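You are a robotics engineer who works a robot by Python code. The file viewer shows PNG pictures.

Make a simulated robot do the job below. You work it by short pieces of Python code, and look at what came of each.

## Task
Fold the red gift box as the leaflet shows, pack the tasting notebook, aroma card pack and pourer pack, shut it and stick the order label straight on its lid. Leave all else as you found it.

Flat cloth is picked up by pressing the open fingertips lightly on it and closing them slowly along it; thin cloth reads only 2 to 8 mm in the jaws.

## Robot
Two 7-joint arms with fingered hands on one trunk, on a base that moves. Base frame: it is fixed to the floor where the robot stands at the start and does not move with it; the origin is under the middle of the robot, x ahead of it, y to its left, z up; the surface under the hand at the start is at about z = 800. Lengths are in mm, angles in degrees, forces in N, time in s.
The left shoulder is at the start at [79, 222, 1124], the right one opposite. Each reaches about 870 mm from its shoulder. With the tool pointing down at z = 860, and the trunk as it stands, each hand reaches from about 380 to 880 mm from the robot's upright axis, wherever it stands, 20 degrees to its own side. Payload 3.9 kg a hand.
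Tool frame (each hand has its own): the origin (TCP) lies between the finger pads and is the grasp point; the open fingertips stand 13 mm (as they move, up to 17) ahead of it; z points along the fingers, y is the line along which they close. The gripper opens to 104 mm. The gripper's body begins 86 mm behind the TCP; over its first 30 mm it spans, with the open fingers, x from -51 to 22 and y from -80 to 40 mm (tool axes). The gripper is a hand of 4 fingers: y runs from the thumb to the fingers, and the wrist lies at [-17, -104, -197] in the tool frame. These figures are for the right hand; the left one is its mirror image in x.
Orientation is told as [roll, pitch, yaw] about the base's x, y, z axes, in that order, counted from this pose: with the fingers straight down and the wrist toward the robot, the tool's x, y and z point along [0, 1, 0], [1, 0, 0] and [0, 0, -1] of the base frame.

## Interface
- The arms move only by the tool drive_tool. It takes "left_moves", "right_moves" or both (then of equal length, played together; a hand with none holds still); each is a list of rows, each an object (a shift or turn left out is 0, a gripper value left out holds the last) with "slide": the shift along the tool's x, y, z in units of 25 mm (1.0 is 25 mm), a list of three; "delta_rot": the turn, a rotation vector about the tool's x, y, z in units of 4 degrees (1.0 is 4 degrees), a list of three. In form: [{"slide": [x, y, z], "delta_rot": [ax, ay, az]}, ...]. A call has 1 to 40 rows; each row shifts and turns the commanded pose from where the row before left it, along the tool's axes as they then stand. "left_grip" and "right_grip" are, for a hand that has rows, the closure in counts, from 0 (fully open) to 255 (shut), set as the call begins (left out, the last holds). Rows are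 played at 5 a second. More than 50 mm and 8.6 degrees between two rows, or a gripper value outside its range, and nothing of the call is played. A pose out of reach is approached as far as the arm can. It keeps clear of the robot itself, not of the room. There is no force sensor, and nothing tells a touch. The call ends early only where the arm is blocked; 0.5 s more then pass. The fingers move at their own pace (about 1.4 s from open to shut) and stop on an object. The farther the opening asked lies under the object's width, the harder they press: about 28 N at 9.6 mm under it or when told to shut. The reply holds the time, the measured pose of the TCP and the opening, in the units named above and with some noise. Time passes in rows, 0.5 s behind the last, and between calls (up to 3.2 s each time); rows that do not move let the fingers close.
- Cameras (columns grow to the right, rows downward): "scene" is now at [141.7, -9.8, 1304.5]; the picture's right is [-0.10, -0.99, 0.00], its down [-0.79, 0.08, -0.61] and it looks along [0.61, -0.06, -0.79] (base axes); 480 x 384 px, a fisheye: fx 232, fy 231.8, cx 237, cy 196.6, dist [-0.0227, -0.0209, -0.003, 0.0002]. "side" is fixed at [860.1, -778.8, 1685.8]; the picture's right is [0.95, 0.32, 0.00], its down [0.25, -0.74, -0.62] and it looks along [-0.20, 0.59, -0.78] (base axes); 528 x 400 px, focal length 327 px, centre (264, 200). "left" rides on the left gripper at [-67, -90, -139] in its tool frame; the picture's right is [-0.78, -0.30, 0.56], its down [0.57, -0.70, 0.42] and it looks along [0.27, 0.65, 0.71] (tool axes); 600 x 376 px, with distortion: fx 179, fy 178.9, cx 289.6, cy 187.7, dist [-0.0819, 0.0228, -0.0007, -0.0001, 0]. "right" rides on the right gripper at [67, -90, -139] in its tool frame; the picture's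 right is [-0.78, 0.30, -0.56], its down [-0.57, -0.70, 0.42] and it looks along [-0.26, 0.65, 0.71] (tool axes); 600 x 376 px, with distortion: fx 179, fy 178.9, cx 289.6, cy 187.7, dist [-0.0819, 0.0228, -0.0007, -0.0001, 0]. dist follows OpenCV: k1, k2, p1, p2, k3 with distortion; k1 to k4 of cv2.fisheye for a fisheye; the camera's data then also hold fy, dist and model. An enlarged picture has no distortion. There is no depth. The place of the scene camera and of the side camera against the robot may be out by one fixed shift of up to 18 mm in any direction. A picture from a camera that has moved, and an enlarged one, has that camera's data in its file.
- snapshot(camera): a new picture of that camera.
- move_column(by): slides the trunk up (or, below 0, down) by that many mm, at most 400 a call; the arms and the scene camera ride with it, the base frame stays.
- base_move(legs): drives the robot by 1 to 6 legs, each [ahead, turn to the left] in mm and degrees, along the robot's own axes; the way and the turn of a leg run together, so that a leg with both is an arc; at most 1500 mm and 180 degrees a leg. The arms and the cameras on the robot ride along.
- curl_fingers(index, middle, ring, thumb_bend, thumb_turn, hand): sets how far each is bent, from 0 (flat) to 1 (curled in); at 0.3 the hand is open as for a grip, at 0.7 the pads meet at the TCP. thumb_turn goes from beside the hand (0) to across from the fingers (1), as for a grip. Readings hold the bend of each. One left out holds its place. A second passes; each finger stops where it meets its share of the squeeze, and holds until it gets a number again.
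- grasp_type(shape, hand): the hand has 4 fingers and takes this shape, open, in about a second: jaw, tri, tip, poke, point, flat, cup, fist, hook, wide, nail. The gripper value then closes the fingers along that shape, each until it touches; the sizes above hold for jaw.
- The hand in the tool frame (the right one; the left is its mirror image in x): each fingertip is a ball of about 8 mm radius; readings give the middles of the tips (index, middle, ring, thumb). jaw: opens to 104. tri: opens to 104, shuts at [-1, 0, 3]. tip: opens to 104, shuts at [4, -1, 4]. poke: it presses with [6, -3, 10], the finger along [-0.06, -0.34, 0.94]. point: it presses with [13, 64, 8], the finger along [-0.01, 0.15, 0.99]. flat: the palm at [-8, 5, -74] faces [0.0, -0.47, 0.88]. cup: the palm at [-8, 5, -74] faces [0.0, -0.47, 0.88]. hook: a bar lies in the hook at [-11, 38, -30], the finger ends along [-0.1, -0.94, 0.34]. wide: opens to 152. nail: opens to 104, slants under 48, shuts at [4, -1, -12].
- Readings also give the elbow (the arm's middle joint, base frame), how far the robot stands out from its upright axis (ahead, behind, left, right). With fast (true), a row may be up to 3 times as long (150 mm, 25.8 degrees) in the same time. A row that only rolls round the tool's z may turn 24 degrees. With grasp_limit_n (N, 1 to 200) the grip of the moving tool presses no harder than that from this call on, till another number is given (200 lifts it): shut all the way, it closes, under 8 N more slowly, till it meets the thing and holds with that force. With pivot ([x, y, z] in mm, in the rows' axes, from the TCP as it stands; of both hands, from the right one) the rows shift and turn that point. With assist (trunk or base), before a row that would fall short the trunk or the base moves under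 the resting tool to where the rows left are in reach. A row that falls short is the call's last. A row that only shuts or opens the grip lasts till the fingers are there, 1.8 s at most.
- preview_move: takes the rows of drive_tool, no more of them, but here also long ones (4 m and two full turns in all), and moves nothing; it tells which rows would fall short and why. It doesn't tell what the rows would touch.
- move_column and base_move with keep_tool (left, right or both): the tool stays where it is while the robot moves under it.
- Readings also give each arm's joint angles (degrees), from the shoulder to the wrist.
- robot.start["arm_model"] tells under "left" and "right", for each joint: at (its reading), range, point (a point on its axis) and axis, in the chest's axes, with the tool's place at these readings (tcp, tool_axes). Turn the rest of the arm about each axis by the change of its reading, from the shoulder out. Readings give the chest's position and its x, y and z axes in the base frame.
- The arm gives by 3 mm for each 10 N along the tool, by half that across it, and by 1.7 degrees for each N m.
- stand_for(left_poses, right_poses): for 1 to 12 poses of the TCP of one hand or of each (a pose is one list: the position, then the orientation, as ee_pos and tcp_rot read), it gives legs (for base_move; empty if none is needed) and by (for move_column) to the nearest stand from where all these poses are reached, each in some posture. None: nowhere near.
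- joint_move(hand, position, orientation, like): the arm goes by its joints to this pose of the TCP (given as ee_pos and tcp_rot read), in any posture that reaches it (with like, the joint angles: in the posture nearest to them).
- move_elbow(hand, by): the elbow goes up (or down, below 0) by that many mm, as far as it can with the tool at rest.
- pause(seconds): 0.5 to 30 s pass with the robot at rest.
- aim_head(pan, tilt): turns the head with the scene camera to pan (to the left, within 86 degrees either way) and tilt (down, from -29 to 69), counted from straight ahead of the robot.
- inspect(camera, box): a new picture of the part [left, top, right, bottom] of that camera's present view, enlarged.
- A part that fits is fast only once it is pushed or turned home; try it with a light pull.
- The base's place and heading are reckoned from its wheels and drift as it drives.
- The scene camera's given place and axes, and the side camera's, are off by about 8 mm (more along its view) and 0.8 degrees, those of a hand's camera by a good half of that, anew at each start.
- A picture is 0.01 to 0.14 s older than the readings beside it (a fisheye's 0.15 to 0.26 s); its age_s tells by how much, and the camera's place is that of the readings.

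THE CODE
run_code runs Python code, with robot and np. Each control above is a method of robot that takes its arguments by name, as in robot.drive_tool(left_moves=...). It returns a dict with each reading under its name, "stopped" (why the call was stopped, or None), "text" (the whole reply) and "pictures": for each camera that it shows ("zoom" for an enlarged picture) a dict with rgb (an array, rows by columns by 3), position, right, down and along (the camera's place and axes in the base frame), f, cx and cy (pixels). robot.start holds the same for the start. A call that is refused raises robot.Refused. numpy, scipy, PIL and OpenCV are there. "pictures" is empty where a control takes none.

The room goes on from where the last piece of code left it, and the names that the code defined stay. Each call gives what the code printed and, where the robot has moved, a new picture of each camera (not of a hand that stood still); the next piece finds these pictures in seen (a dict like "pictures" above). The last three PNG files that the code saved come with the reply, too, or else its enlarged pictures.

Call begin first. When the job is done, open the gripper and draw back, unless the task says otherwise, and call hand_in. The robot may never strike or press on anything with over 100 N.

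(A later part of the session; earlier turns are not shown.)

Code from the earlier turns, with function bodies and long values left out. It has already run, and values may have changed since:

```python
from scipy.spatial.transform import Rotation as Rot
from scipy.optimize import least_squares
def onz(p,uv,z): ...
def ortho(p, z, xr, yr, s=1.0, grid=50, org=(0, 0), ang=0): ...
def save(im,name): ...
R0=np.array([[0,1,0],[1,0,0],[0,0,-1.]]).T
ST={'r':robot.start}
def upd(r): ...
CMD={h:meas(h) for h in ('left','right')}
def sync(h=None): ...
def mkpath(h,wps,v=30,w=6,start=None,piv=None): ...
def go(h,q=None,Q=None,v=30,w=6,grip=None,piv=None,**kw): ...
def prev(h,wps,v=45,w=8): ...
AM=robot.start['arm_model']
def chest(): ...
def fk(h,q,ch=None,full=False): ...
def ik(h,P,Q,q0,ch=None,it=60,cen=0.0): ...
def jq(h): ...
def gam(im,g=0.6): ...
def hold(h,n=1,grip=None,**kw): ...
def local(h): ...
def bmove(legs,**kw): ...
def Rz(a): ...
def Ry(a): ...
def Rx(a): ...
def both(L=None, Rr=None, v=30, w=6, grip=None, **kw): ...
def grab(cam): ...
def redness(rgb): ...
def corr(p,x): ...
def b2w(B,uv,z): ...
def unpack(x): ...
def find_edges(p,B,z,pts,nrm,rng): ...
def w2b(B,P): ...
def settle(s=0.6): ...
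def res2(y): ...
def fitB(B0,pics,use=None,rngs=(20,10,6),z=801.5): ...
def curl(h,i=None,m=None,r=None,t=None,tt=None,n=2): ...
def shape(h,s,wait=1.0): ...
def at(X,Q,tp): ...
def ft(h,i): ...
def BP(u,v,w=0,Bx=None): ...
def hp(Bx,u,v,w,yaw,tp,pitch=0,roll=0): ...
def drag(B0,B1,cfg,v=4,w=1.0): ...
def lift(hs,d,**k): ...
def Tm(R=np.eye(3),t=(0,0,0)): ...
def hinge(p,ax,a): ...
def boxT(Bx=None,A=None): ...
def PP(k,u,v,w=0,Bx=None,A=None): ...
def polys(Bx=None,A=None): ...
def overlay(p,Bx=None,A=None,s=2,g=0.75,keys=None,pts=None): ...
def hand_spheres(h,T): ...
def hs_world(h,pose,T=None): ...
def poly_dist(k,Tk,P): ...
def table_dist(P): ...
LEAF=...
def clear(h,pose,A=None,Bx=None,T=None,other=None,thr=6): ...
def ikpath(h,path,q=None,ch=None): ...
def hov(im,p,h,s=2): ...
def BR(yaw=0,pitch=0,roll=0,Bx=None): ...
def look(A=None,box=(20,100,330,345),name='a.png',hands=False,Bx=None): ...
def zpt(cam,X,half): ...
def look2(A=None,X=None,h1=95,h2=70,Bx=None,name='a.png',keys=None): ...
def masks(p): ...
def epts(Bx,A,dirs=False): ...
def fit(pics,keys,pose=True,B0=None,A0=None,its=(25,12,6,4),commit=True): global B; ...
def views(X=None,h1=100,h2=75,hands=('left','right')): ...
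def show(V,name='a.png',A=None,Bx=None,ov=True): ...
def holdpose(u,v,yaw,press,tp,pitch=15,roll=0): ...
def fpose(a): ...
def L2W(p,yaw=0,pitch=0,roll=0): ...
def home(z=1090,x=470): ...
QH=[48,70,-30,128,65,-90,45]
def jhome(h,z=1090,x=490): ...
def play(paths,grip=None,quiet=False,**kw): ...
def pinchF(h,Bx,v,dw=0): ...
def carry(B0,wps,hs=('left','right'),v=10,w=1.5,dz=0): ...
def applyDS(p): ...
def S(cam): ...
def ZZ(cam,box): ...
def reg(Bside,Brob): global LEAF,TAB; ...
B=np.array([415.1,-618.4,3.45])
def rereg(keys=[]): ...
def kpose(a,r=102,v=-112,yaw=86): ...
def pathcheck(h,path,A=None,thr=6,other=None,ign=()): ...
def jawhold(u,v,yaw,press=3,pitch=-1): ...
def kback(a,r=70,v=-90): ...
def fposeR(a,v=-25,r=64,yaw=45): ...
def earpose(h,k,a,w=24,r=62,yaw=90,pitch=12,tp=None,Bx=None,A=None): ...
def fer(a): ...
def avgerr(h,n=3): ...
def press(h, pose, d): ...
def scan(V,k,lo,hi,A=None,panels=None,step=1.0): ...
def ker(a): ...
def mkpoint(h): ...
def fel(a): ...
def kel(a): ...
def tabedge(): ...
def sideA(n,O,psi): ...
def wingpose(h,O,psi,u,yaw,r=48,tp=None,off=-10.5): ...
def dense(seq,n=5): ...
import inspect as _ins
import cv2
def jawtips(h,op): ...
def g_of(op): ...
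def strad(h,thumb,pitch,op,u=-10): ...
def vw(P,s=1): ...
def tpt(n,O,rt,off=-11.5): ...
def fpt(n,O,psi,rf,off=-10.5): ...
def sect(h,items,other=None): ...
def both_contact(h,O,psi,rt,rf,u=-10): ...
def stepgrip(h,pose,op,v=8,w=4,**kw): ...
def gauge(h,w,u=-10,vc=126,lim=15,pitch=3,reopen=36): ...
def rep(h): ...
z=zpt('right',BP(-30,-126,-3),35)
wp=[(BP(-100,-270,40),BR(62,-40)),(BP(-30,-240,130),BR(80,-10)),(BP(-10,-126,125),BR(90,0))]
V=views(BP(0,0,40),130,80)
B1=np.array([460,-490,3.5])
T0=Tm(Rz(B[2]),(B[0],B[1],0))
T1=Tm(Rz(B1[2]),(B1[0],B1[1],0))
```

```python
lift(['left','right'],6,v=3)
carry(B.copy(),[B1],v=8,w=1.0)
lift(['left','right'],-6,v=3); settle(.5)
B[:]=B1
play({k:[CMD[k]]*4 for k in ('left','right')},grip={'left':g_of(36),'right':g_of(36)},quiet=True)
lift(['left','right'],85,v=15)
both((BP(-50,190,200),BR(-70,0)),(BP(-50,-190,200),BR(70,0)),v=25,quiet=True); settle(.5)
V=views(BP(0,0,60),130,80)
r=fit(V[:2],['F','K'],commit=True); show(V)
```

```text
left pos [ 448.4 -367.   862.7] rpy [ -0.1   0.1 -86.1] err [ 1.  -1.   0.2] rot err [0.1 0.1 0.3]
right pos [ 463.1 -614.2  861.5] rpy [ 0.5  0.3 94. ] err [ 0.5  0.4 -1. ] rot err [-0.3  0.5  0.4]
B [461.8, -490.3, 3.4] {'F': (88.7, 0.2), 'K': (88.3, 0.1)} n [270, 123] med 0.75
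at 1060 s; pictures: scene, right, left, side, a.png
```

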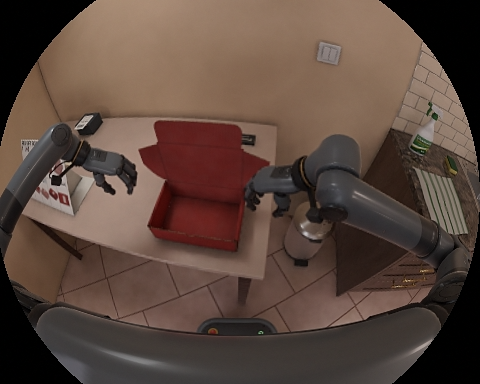

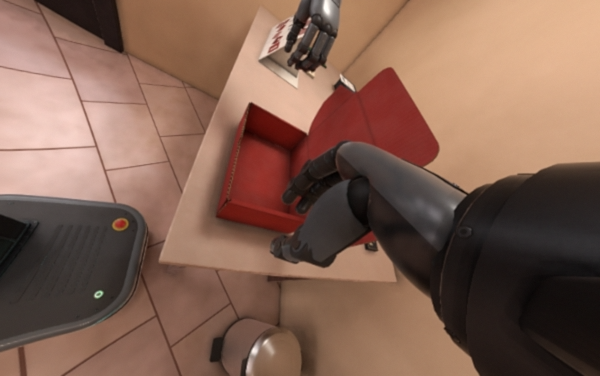

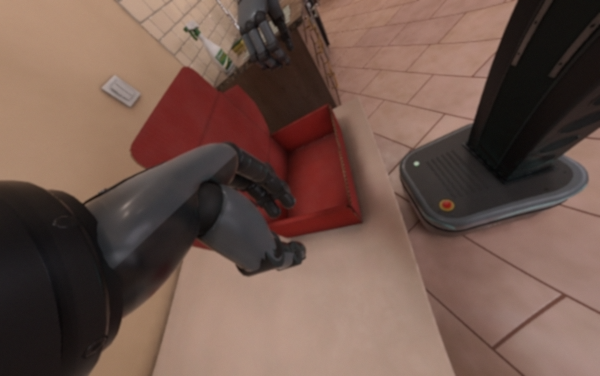

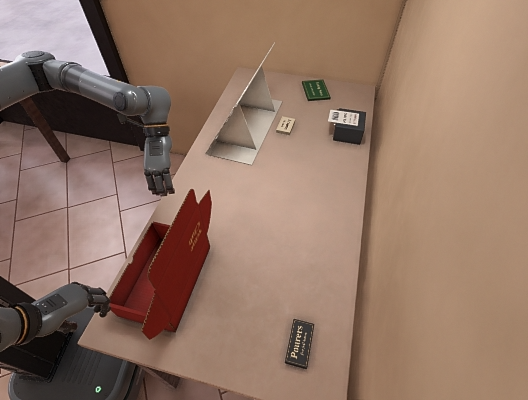

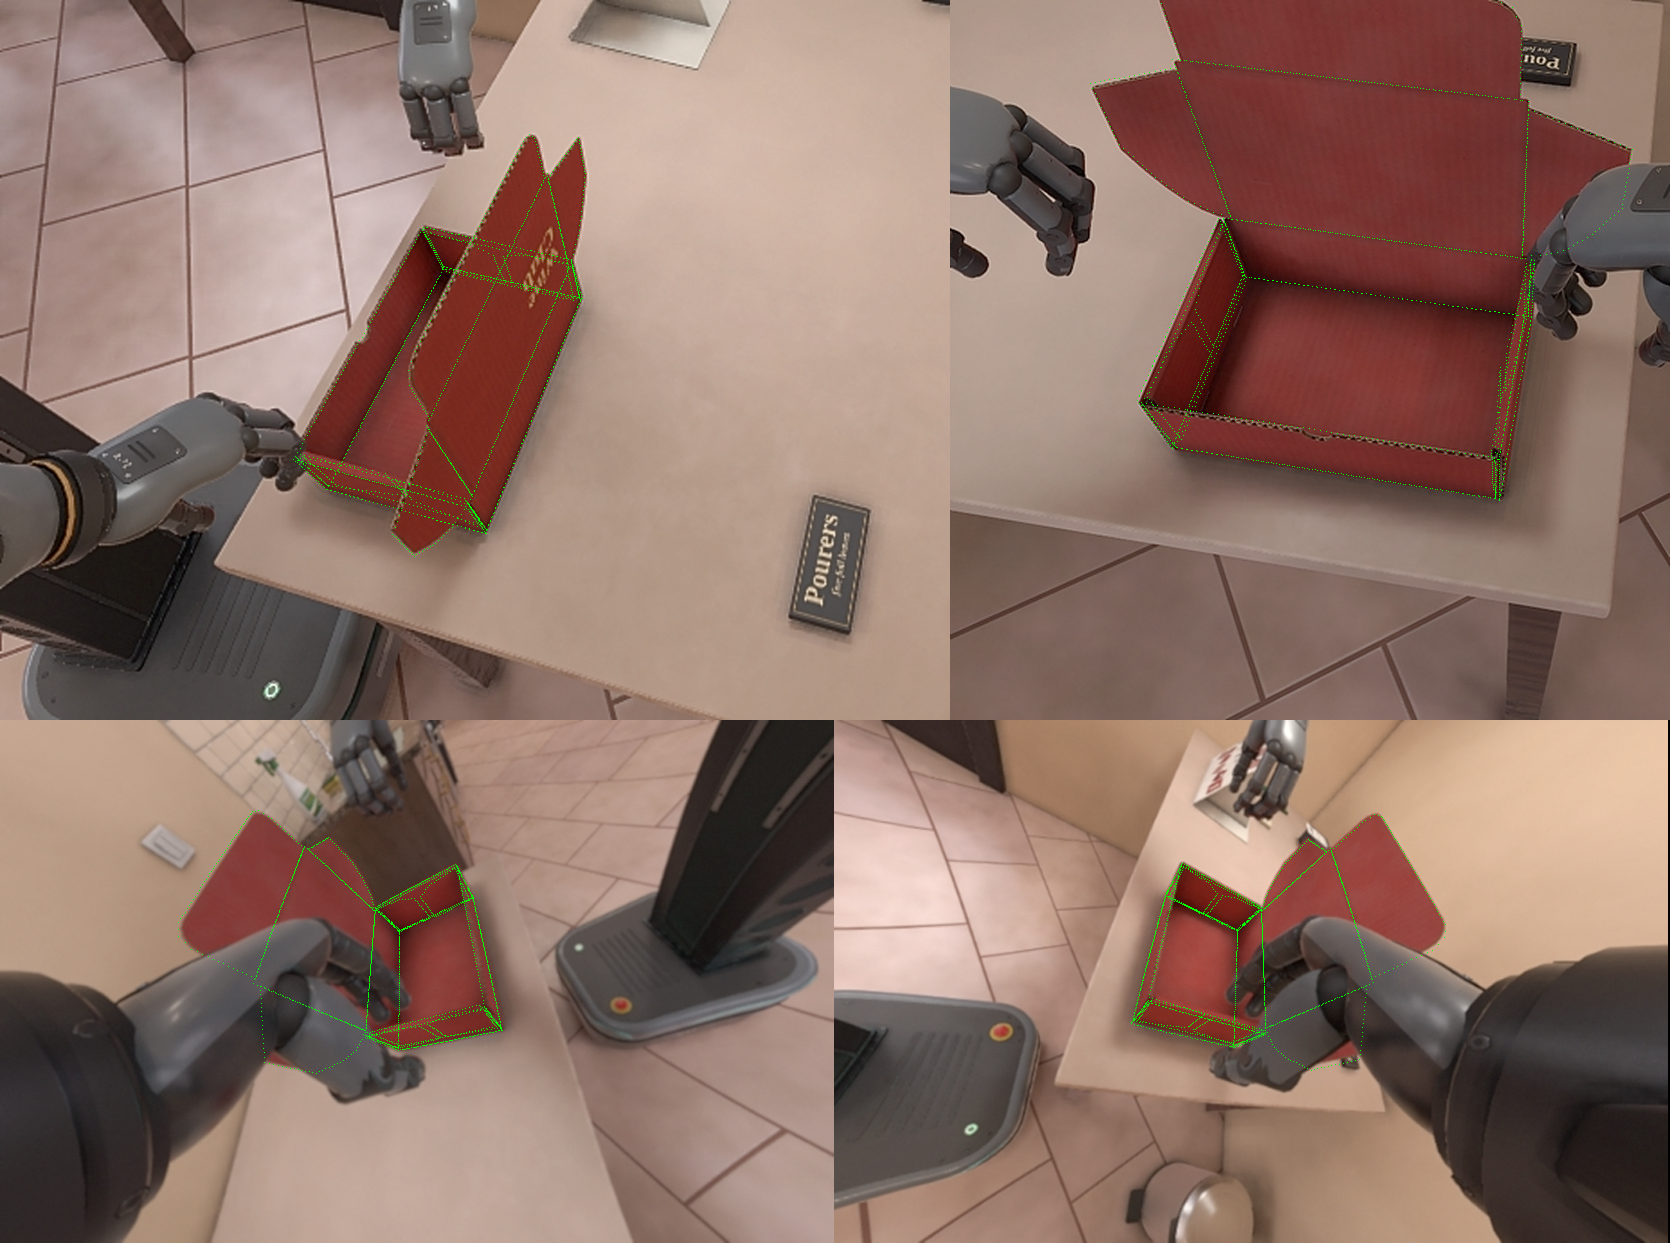

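```python
r=ST['r']; print(r['trunk travel left (down, up)'],r['stands out'],r['chest position'])
print(LEAF.min(0),LEAF.max(0),len(LEAF))
zsd=ZZ('side',[205,35,385,171])
zsc=zpt('scene',np.array([680,380,850.]),50)
save(cv2.resize(gam(zsd['rgb'],0.85),None,fx=2.6,fy=2.6,interpolation=cv2.INTER_CUBIC),'a.png')
zn=zpt('side',np.array([655,500,800.]),45)
save(ortho(zsd,815,(300,1000),(-20,800),1.5,50),'b.png')
```

```text
[-720.0, 220.0] [517.0, 240.0, 577.0, 527.0] [14.2, -708.6, 1266.9]
[357.   16.4 800. ] [ 502.7  437.3 1068. ] 400
at 1060 s; pictures: a.png, b.png
```

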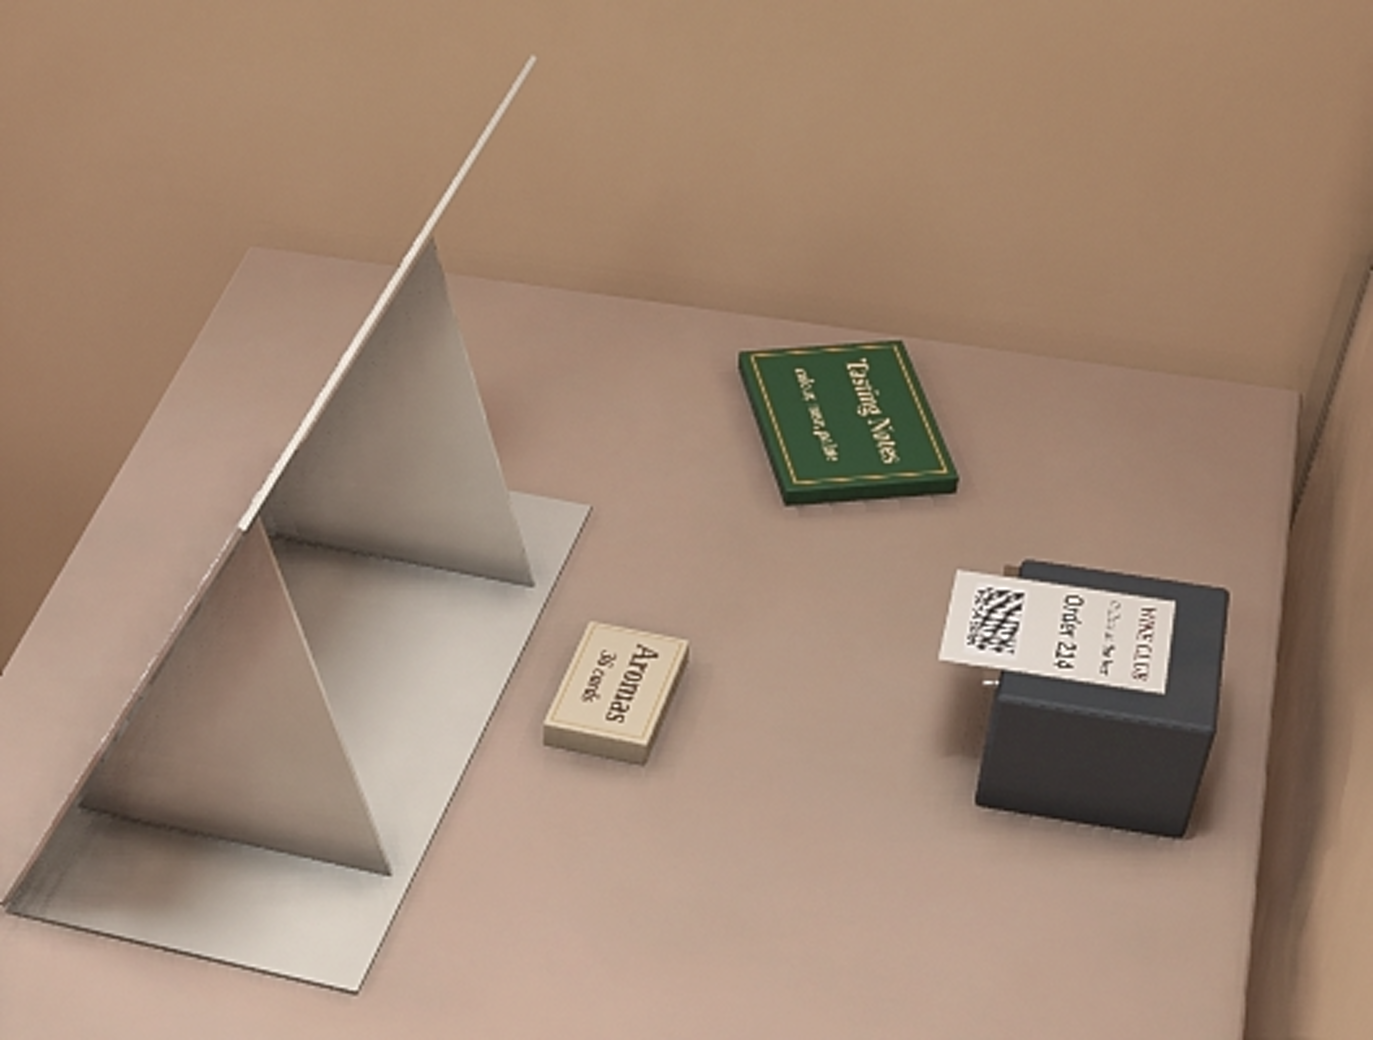

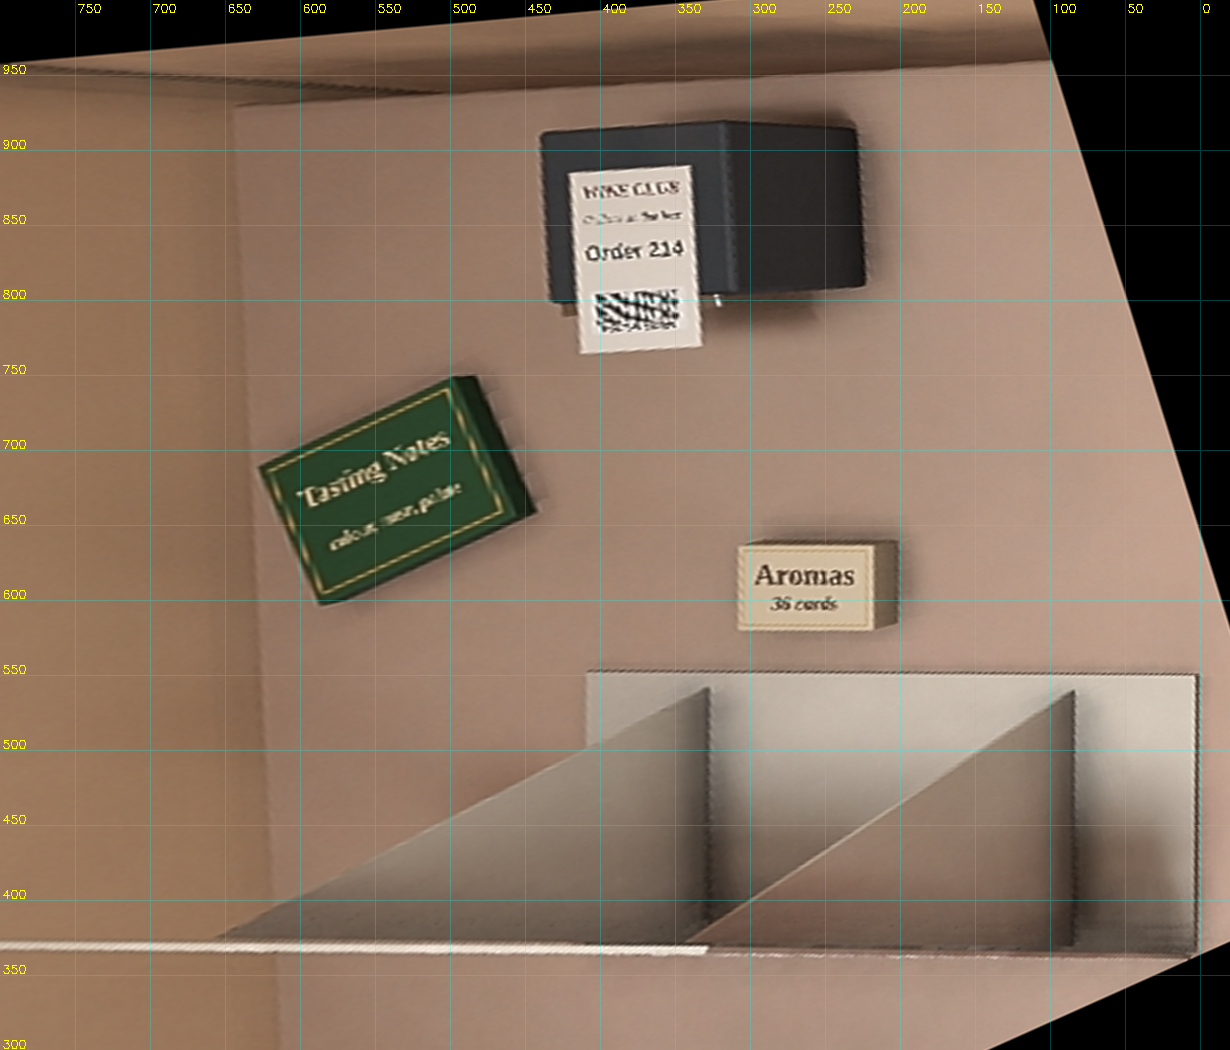

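```python
am=robot.start['arm_model']
for k,v in am['left'].items(): print(k,v)
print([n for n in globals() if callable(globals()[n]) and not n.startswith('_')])
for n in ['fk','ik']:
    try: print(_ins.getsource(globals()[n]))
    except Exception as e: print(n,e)
print(jq('left'),jq('right'),ST['r']['left_elbow'],ST['r']['right_elbow'],QH)
```

```text
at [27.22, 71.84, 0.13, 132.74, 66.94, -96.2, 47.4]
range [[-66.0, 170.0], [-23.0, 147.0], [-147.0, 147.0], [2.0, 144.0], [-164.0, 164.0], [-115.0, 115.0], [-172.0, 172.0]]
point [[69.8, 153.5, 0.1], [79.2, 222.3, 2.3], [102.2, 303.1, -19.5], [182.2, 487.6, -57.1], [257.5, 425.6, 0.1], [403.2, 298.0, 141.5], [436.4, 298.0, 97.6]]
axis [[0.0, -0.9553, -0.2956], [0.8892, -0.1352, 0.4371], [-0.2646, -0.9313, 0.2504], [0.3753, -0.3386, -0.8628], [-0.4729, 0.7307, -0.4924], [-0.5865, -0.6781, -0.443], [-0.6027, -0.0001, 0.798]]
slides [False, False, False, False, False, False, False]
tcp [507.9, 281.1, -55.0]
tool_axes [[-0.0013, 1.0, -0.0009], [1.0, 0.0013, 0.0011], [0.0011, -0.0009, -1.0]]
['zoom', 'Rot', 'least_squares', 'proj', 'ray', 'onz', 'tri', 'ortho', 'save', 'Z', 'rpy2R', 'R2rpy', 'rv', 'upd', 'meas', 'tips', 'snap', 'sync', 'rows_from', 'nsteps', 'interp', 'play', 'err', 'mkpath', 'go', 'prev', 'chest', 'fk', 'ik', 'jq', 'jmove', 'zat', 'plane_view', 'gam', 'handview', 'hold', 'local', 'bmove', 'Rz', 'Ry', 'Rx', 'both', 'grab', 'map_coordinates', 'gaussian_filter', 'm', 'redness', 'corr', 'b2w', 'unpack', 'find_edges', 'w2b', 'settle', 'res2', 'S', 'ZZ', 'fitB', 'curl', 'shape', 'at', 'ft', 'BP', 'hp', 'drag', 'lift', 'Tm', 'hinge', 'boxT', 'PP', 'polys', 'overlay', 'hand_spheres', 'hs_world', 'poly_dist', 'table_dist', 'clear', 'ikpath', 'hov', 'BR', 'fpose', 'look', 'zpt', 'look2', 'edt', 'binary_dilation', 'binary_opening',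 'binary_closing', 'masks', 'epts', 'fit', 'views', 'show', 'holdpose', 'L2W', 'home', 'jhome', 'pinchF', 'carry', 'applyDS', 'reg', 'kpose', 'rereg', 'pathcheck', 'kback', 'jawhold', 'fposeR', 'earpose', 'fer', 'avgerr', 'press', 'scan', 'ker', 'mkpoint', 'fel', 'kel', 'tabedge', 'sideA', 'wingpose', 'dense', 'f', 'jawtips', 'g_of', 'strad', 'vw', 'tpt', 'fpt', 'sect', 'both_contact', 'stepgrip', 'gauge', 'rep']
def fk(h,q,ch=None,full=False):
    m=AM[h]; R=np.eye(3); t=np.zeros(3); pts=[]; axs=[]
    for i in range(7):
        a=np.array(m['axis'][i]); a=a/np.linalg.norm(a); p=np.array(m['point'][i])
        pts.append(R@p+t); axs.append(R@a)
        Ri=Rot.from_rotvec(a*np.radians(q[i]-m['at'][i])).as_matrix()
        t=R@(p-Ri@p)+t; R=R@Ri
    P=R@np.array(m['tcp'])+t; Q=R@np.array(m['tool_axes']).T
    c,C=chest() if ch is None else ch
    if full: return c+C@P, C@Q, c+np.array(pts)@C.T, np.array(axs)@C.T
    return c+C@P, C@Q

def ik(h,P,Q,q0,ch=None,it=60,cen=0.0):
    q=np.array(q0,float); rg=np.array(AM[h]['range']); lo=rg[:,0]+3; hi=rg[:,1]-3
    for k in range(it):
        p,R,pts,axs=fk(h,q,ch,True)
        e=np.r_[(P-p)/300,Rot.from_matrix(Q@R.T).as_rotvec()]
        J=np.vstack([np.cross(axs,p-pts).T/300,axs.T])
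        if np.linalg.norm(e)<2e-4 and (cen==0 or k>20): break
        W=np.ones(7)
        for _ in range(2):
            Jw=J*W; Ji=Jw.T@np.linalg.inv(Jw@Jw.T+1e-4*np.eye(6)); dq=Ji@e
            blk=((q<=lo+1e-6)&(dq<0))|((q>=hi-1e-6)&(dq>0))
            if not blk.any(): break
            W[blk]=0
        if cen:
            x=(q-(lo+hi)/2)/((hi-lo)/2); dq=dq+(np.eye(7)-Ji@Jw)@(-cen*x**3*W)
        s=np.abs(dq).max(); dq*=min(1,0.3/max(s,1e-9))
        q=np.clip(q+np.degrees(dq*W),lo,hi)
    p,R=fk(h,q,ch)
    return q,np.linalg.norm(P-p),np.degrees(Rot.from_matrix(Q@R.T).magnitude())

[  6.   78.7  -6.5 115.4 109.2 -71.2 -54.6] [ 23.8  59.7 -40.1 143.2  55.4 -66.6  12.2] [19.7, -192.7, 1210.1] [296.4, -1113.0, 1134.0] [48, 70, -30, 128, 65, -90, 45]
at 1060 s; pictures: none, as the robot has not moved
```

```python
from scipy.spatial import cKDTree
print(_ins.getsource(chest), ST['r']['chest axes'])
def quad(a,b,c,d,n=30,m=30):
    s=np.linspace(0,1,n)[:,None,None]; t=np.linspace(0,1,m)[None,:,None]; a,b,c,d=[np.array(x,float) for x in (a,b,c,d)]
    return ((a*(1-s)+b*s)*(1-t)+(d*(1-s)+c*s)*t).reshape(-1,3)
def mkleaf(dx=0,dy=0):
    P=np.vstack([quad((362,10,803),(362,432,803),(505,432,1068),(505,10,1068),50,36),quad((362,10,803),(362,432,803),(550,432,803),(550,10,803),40,20)]+[quad((370,y,803),(540,y,803),(478,y,1015),(477,y,1015),15,20) for y in (95,342)])
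    return P+[dx,dy,0]
LEAF=mkleaf(); DISP=np.vstack([quad((800,240,z),(800,370,z),(920,370,z),(920,240,z),10,10) for z in (820,850,885)])
OB={'leaf':cKDTree(LEAF),'disp':cKDTree(DISP)}
WALL={'y0':645.}
def arm_spheres(h,q,ch=None):
    P,Q,pts,axs=fk(h,q,ch,True); Sh=pts[1]; E=pts[3]; W=pts[5]
    # forearm end
    A_=np.c_[axs[4],-axs[5]]; s=np.linalg.lstsq(A_,W-pts[4],rcond=None)[0]; W5=pts[4]+s[0]*axs[4]
    E5=pts[4]+axs[4]*np.dot(E-pts[4],axs[4]); e=(W5-W)/np.linalg.norm(W5-W)
    caps=[('sh',pts[0],Sh,65,65),('upper',Sh,E,58,58),('elb',E-axs[3]*25,E+axs[3]*25,60,60),('fore',E5,W5,50,42),('wr',W5+e*18,W-e*12,47,50)]
    C=[];Rr=[];N=[]
    for nm,a,b,r0,r1 in caps:
        for t in np.linspace(0,1,8): C.append(a+(b-a)*t);Rr.append(r0+(r1-r0)*t);N.append(nm)
    return np.array(C),np.array(Rr),np.array(N),P,Q
def obs_d(C,Rr,keys=('leaf','disp')):
    d={k:OB[k].query(C)[0]-Rr for k in keys}
    d['lwall']=(WALL['y0']+0.061*(C[:,0]-300)-C[:,1])-Rr
    d['bwall']=(965-0.061*C[:,1]-C[:,0])-Rr
    return d
HS={}
def full_spheres(h,q,ch=None,op=104,T=None):
    C,Rr,N,P,Q=arm_spheres(h,q,ch)
    key=(h,op)
    if T is None and key not in HS: a=hand_spheres(h,jawtips(h,op)); HS[key]=tuple(x[::2] for x in a)
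    Ph,Rh,Nh=HS[key] if T is None else hand_spheres(h,T)
    return np.vstack([C,P+Ph@Q.T]),np.r_[Rr,Rh],np.r_[N,Nh],P,Q
def armrep(h,q=None,ch=None,keys=('leaf','disp'),T=None):
    C,Rr,N,P,Q=full_spheres(h,jq(h) if q is None else q,ch,T=(ST['r'][h+'_fingertips'] if q is None else T))
    return {k:(N[d.argmin()].item(),int(d.min())) for k,d in obs_d(C,Rr,keys).items()}
def chof(x,y,a,z): return np.array([x,y,z],float),Rz(a)
def solve_stand(h,P,Q,x0,q0,xmax=90,zr=(1150,1400),fix=None):
    rg=np.array(AM[h]['range']); mid=rg.mean(1); hw=(rg[:,1]-rg[:,0])/2
    def f(z):
        q=z[:7]; s=z[7:] if fix is None else np.r_[fix,z[10]]; ch=chof(*s)
        C,Rr,N,p,R=full_spheres(h,q,ch); d=obs_d(C,Rr); arm=np.isin(N,['sh','upper','elb','fore','wr','wrist','cam'])
        r=[(p-P)*3,np.degrees(Rot.from_matrix(Q@R.T).as_rotvec())*10]
        for k in d: r.append([max(0,90-d[k][arm].min())])
        r.append(np.maximum(0,np.abs(q-mid)-(hw-22))*3); r.append([max(0,40-q[3])*2])
        edge=279-0.061*s[1]
        r.append([max(0,s[0]-(edge-279+xmax))*3,max(0,zr[0]-s[3]),max(0,s[3]-zr[1]),max(0,s[1]-310)*2,s[2]*0.2]); r.append((q-QH)*0.03)
        return np.concatenate(r)
    r=least_squares(f,np.r_[q0,x0],max_nfev=60,x_scale=np.r_[[1]*7,5,5,1,5])
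    q=r.x[:7]; s=r.x[7:] if fix is None else np.r_[fix,r.x[10]]
    return r.cost,q,s,armrep(h,q,chof(*s))
tg={'nb':(np.array([672,543,814.]),Rz(23.8)@R0),'ar90':(np.array([610,257,814.]),Rz(90)@R0),'ar0':(np.array([610,257,814.]),Rz(0)@R0),'ar-90':(np.array([610,257,814.]),Rz(-90)@R0),'nb114':(np.array([672,543,814.]),Rz(113.8)@R0)}
import time; t0=time.time()
for k,(P,Q) in tg.items():
    for h in ('left','right'):
        best=[]
        for x0 in ([50,250,0,1250],[50,0,30,1300]):
            best.append(solve_stand(h,P,Q,x0,[50,60,-20,80,70,-70,30]))
        c,q,s,rp=min(best,key=lambda b:b[0]); print(k,h,round(c),q.round(0),s.round(0),rp)
print(time.time()-t0)
```

```text
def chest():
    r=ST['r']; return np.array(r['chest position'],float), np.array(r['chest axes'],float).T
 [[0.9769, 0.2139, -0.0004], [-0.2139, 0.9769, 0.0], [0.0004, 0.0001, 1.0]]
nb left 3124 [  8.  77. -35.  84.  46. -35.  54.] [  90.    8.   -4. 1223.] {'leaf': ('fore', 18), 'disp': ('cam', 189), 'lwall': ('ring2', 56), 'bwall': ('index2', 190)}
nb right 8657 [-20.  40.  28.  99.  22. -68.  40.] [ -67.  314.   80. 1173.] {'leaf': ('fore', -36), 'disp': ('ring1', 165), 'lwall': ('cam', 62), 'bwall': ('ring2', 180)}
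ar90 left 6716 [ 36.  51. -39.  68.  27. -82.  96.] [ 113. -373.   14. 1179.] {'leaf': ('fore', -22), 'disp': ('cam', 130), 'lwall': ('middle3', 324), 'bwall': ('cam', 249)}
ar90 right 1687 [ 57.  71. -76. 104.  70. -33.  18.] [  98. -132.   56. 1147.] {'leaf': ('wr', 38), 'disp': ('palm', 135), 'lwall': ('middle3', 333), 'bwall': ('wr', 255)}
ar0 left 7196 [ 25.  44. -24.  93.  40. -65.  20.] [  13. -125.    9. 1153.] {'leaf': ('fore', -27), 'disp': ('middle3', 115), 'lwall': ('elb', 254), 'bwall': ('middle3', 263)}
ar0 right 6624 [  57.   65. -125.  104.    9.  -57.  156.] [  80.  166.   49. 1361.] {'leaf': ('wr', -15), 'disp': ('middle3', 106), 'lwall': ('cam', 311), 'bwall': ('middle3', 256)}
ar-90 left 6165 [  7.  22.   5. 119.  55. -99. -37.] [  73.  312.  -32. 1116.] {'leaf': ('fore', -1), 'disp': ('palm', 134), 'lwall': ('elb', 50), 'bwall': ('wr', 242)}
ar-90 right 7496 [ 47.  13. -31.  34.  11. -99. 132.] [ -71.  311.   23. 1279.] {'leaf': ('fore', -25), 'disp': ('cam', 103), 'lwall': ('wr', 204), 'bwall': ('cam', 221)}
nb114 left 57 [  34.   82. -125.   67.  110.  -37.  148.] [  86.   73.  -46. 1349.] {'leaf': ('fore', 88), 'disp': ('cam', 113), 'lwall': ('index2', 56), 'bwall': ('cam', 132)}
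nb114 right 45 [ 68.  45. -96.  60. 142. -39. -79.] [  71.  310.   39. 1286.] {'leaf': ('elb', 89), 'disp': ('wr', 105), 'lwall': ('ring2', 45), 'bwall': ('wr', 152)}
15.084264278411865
at 1060 s; pictures: none, as the robot has not moved
```

```python
rng=np.random.default_rng(0)
def multi(h,P,Q,n=10,tmax=20,**kw):
    out=[]; t0=time.time()
    for i in range(n):
        if time.time()-t0>tmax: break
        x0=[rng.uniform(20,100),rng.uniform(-200,310),rng.uniform(-30,60),rng.uniform(1200,1400)]
        q0=np.array([rng.uniform(10,80),rng.uniform(20,110),rng.uniform(-110,20),rng.uniform(50,110),rng.uniform(20,130),rng.uniform(-90,-30),rng.uniform(-90,120)])
        q0=ik(h,P,Q,q0,chof(*x0),it=15)[0]
        out.append(solve_stand(h,P,Q,x0,q0,**kw))
    out.sort(key=lambda b:b[0]); return out
SOL={}
for k in ('nb','ar90'):
    for h in ('left','right'):
        SOL[k,h]=multi(h,*tg[k],n=14,tmax=11)
        for c,q,s,rp in SOL[k,h][:3]: print(k,h,round(c),q.round(0),s.round(0),rp)
```

```text
nb left 672 [ 33.  81. -93.  71.   4. -13. 127.] [  69.   52.  -13. 1315.] {'leaf': ('fore', 60), 'disp': ('cam', 186), 'lwall': ('ring2', 60), 'bwall': ('index2', 191)}
nb left 685 [  57.   33. -125.   42.   18.  -13.  127.] [  83.  123.   11. 1401.] {'leaf': ('fore', 60), 'disp': ('cam', 186), 'lwall': ('ring2', 60), 'bwall': ('index2', 191)}
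nb left 687 [ 37.  56. -98.  48.   8. -13. 124.] [  47.  104.   -8. 1401.] {'leaf': ('fore', 58), 'disp': ('cam', 186), 'lwall': ('ring2', 60), 'bwall': ('index2', 191)}
nb right 1078 [  56.   81. -125.   98.   -1.  -39.  152.] [  72.  310.   69. 1329.] {'leaf': ('fore', 53), 'disp': ('palm', 160), 'lwall': ('cam', 74), 'bwall': ('ring2', 176)}
nb right 1078 [  56.   81. -125.   98.   -1.  -39.  152.] [  72.  310.   69. 1329.] {'leaf': ('fore', 53), 'disp': ('palm', 160), 'lwall': ('cam', 74), 'bwall': ('ring2', 176)}
nb right 1078 [  56.   81. -125.   98.   -1.  -39.  152.] [  72.  310.   69. 1329.] {'leaf': ('fore', 53), 'disp': ('palm', 160), 'lwall': ('cam', 74), 'bwall': ('ring2', 176)}
ar90 left 1048 [-44. 115. -80.  99. 146.   1.  94.] [ 107. -270.  -64. 1147.] {'leaf': ('ring3', 27), 'disp': ('cam', 128), 'lwall': ('middle3', 333), 'bwall': ('cam', 241)}
ar90 left 6169 [ 26.  91. -90.  94.  56. -56. 156.] [  51. -166.  -30. 1330.] {'leaf': ('fore', -14), 'disp': ('cam', 132), 'lwall': ('middle3', 333), 'bwall': ('cam', 243)}
ar90 left 6366 [  70.   21. -130.   63.   91.  -65.  163.] [  61.  105.  -10. 1404.] {'leaf': ('fore', 0), 'disp': ('cam', 120), 'lwall': ('sh', 268), 'bwall': ('cam', 230)}
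ar90 right 715 [  82.   50. -125.   90.   21.    1.   72.] [  90.    4.   36. 1247.] {'leaf': ('index3', 45), 'disp': ('palm', 140), 'lwall': ('middle3', 332), 'bwall': ('wr', 269)}
ar90 right 757 [ 22.  81. -78.  97.   1.  -0.  68.] [  84.   48.   60. 1317.] {'leaf': ('index3', 45), 'disp': ('palm', 140), 'lwall': ('middle3', 331), 'bwall': ('wr', 268)}
ar90 right 765 [  58.   43. -102.   68.  143.  -22.  -83.] [  75.  280.   16. 1402.] {'leaf': ('index3', 45), 'disp': ('palm', 140), 'lwall': ('middle3', 333), 'bwall': ('wr', 272)}
at 1060 s; pictures: none, as the robot has not moved
```

```python
def multi_fix(h,P,Q,fix,seeds,zr=(1250,1400)):
    out=[]
    for q0 in seeds:
        x0=list(fix)+[1330]; q0=ik(h,P,Q,q0,chof(*x0),it=15)[0]
        out.append(solve_stand(h,P,Q,x0,q0,fix=np.array(fix,float),zr=zr))
    out.sort(key=lambda b:b[0]); return out
seeds=[[40,60,-100,60,10,-13,124],[50,50,-100,70,140,-25,-70],[50,60,-100,70,80,-20,20],[30,90,-80,80,10,-10,70]]
for fix in [(80,120,0),(80,180,0),(80,160,15),(80,120,25),(80,230,15)]:
    for k,h in (('nb','left'),('ar90','right')):
        o=multi_fix(h,*tg[k],fix,seeds)
        for c,q,s,rp in o[:1]: print(k,h,round(c),q.round(0),s.round(0),rp)
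```

```text
nb left 795 [  51.   49. -119.   51.    5.  -16.  139.] [  80.  120.    0. 1408.] {'leaf': ('fore', 69), 'disp': ('cam', 182), 'lwall': ('wr', 58), 'bwall': ('index2', 190)}
ar90 right 2143 [  81.    6. -110.   53.  145.  -28.  -63.] [  80.  120.    0. 1299.] {'leaf': ('fore', 28), 'disp': ('palm', 138), 'lwall': ('middle3', 335), 'bwall': ('wr', 265)}
nb left 2379 [  52.   37. -128.   45.   10.  -18.  144.] [  80.  180.    0. 1439.] {'leaf': ('wr', 74), 'disp': ('cam', 177), 'lwall': ('elb', 40), 'bwall': ('index2', 186)}
ar90 right 1724 [  76.   12. -110.   55.  146.  -28.  -70.] [  80.  180.    0. 1334.] {'leaf': ('fore', 35), 'disp': ('palm', 139), 'lwall': ('middle3', 334), 'bwall': ('wr', 267)}
nb left 1128 [  57.   22. -128.   35.   26.  -13.  122.] [  80.  160.   15. 1410.] {'leaf': ('fore', 59), 'disp': ('cam', 188), 'lwall': ('ring2', 59), 'bwall': ('index2', 191)}
ar90 right 948 [  73.   30. -113.   70.  145.  -15.  -66.] [  80.  160.   15. 1355.] {'leaf': ('index3', 45), 'disp': ('palm', 140), 'lwall': ('middle3', 334), 'bwall': ('wr', 268)}
nb left 1553 [  68.   21. -130.   43.   40.  -13.  106.] [  80.  120.   25. 1340.] {'leaf': ('fore', 45), 'disp': ('index1', 191), 'lwall': ('ring2', 58), 'bwall': ('index3', 193)}
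ar90 right 718 [  79.   53. -124.   89.   -4.   10.   86.] [  80.  120.   25. 1249.] {'leaf': ('index3', 44), 'disp': ('palm', 140), 'lwall': ('middle3', 333), 'bwall': ('wr', 272)}
nb left 2803 [  53.   12. -126.   28.   36.  -18.  112.] [  80.  230.   15. 1429.] {'leaf': ('fore', 52), 'disp': ('cam', 183), 'lwall': ('elb', 42), 'bwall': ('index2', 187)}
ar90 right 841 [  69.   40. -111.   75.  144.  -16.  -73.] [  80.  230.   15. 1364.] {'leaf': ('index3', 45), 'disp': ('palm', 140), 'lwall': ('middle3', 334), 'bwall': ('wr', 270)}
at 1060 s; pictures: none, as the robot has not moved
```

```python
upd(robot.move_column(by=210)); sync()
print(CMD['left'][0],CMD['right'][0])
r=bmove([[-80,0]])
for k in ('left','right'):
    P,Q=L2W([470,230 if k=='left' else -230,1290],-20 if k=='left' else 20); prev(k,[(P,Q)]); go(k,P,Q,v=40,w=7); print(jq(k),ST['r'][k+'_elbow'])
print(ST['r']['stands out'])
def goto(x,y,a,rev=False,**kw):
    x0,y0,a0=ST['r']['robot x, y, heading']; d=np.hypot(x-x0,y-y0); b=np.degrees(np.arctan2(y-y0,x-x0))+(180 if rev else 0)
    wrap=lambda t:(t+180)%360-180
    legs=[[0,float(wrap(b-a0))],[float(-d if rev else d),0],[0,float(wrap(a-b))]]; print(legs); return legs
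goto(69,52,-13,rev=True)
```

```text
[ 398.3 -304.5 1212.7] [ 424.8 -680.4 1215.3]
[-61.7, -726.9, 12.4] [513.0, 241.0, 577.0, 528.0]
every row is in reach
left fingertips at the last pose, as now bent (base frame): [[376.0, -414.0, 1284.0], [379.0, -394.0, 1284.0], [382.0, -373.0, 1287.0], [325.0, -398.0, 1285.0]]
left pos [ 353.9 -400.1 1287.3] rpy [ 0.2  0.  -7.7] err [ 6.   1.2 -2.7] rot err [ 0.2 -0.  -0.1]
[ 10.7  88.2 -14.3 141.9  61.8 -59.5  42.2] [-58.5, -201.6, 1470.8]
every row is in reach
right fingertips at the last pose, as now bent (base frame): [[467.0, -828.0, 1284.0], [478.0, -845.0, 1284.0], [489.0, -863.0, 1288.0], [428.0, -865.0, 1286.0]]
right pos [ 452.2 -849.9 1289.2] rpy [-0.1  0.2 32.5] err [ 5.2  0.7 -0.8] rot err [-0.2  0.1  0.1]
[  7.9  50.8  -2.9 140.2  50.  -89.6  24.5] [161.3, -1129.3, 1295.7]
[547.0, 241.0, 576.0, 524.0]
[[0, -111.90406732497706], [-789.7400648314608, 0], [0, 86.50406732497709]]
at 1069 s; pictures: scene, right, left, side
```

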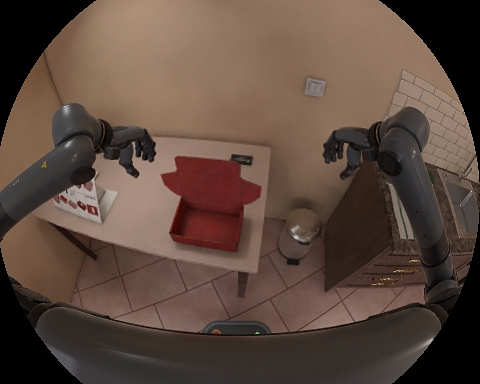

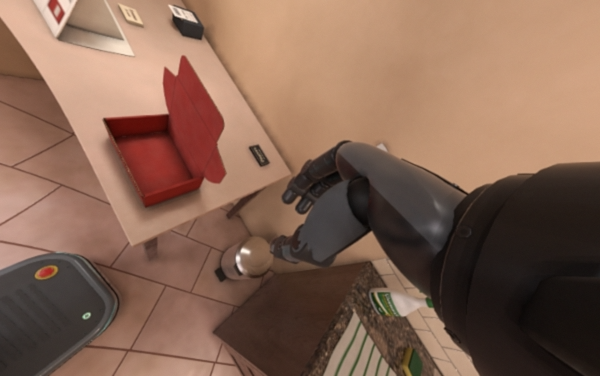

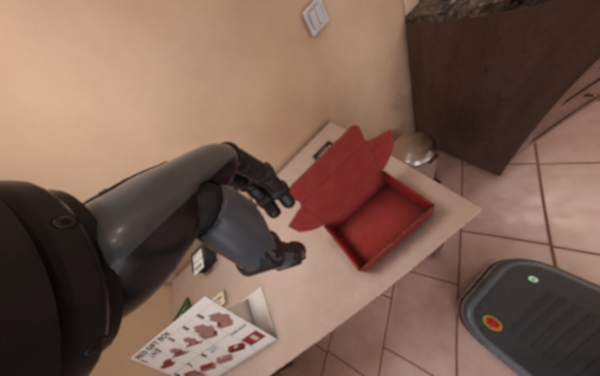

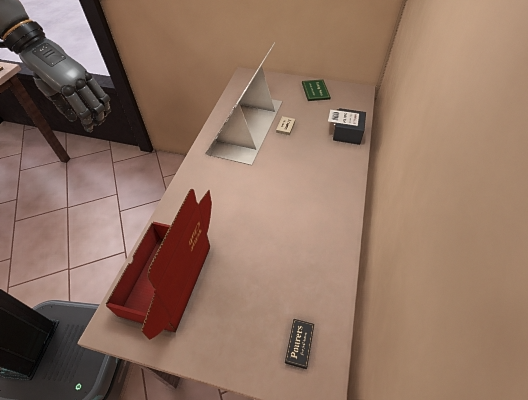

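```python
ps=S('side')
for px in [(155,151),(170,153),(183,154)]: print(onz(ps,np.array(px,float),0))
zz=ZZ('side',[110,100,230,190]); 
legs=goto(60,50,-13,rev=True)
bmove(legs[:1]); 
legs=goto(60,50,-13,rev=True); bmove(legs[:2])
x0,y0,a0=ST['r']['robot x, y, heading']; bmove([[0,-13-a0]])
print(armrep('left'),armrep('right'))
save(cv2.resize(zz['rgb'],None,fx=1.5,fy=1.5),'a.png')
```

```text
[[-466.3  653.9   -0. ]]
[[-349.8  668.2    0. ]]
[[-253.5  687.4   -0. ]]
[[0, -111.28133407076677], [-786.3279023410017, 0], [0, 85.88133407076674]]
[-66.4, -723.0, -97.6] [547.0, 235.0, 577.0, 523.0]
[[0, -1.6867458998943903], [-783.2662127271927, 0], [0, 86.28674589989441]]
[53.7, 32.9, -97.6] [545.0, 236.0, 576.0, 524.0]
[54.7, 33.2, -10.9] [547.0, 235.0, 576.0, 524.0]
{'leaf': ('thumb2', 211), 'disp': ('ring3', 442), 'lwall': ('elb', 74), 'bwall': ('ring1', 318)} {'leaf': ('index3', 352), 'disp': ('index3', 710), 'lwall': ('sh', 699), 'bwall': ('ring1', 441)}
at 1083 s; pictures: scene, right, left, side, a.png
```

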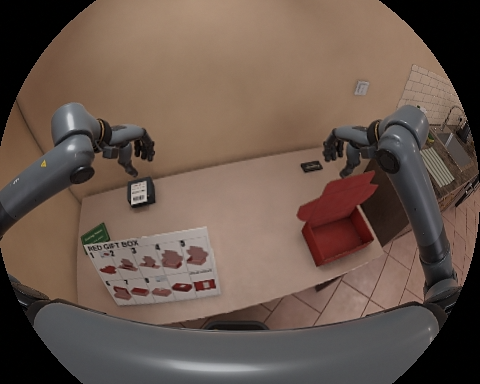

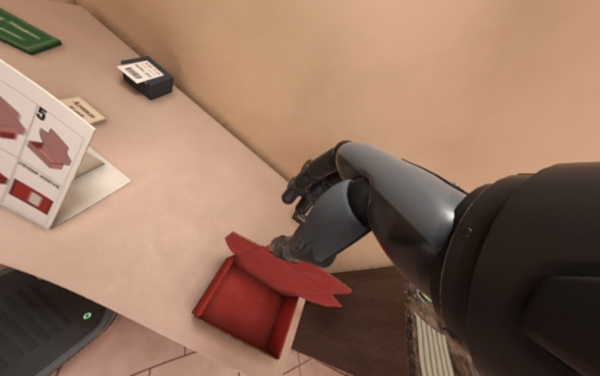

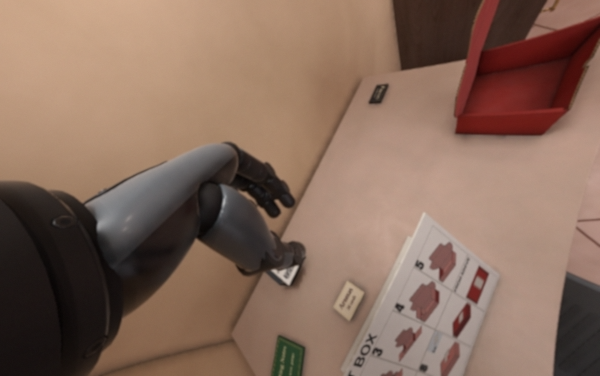

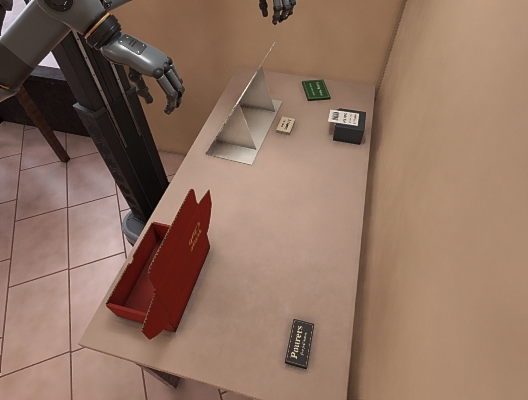

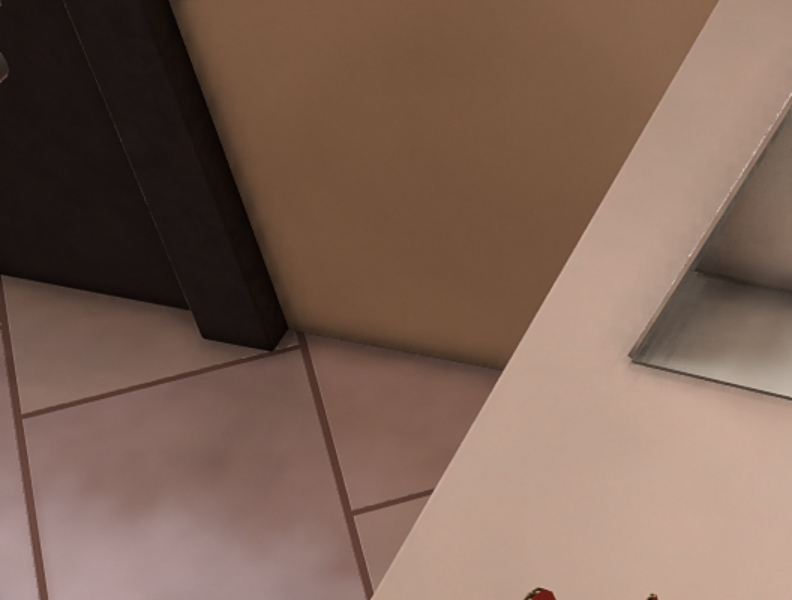

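```python
for px in [(290,330),(502,368)]: print(onz(zz,np.array(px)/1.5,0))
zs=zpt('scene',np.array([680,380,830.]),75); zr=zpt('right',np.array([660,380,830.]),90); zl=zpt('left',np.array([660,380,830.]),130); zd=zpt('side',np.array([680,380,830.]),80)
ims=[ortho(z,813,(520,950),(180,700),1.6,50) for z in (zs,zr,zl,zd)]
save(np.vstack([np.hstack(ims[:2]),np.hstack(ims[2:])]),'a.png')
for z in (zs,zr,zl,zd): print(z['position'])
```

```text
[[-481.6  665.3    0. ]]
[[-225.9  681.8    0. ]]
[ 187.4    4.4 1653.6]
[ 382.1 -241.2 1427.6]
[ 461.   146.7 1419.1]
[ 856.6 -778.7 1685.5]
at 1083 s; pictures: a.png
```

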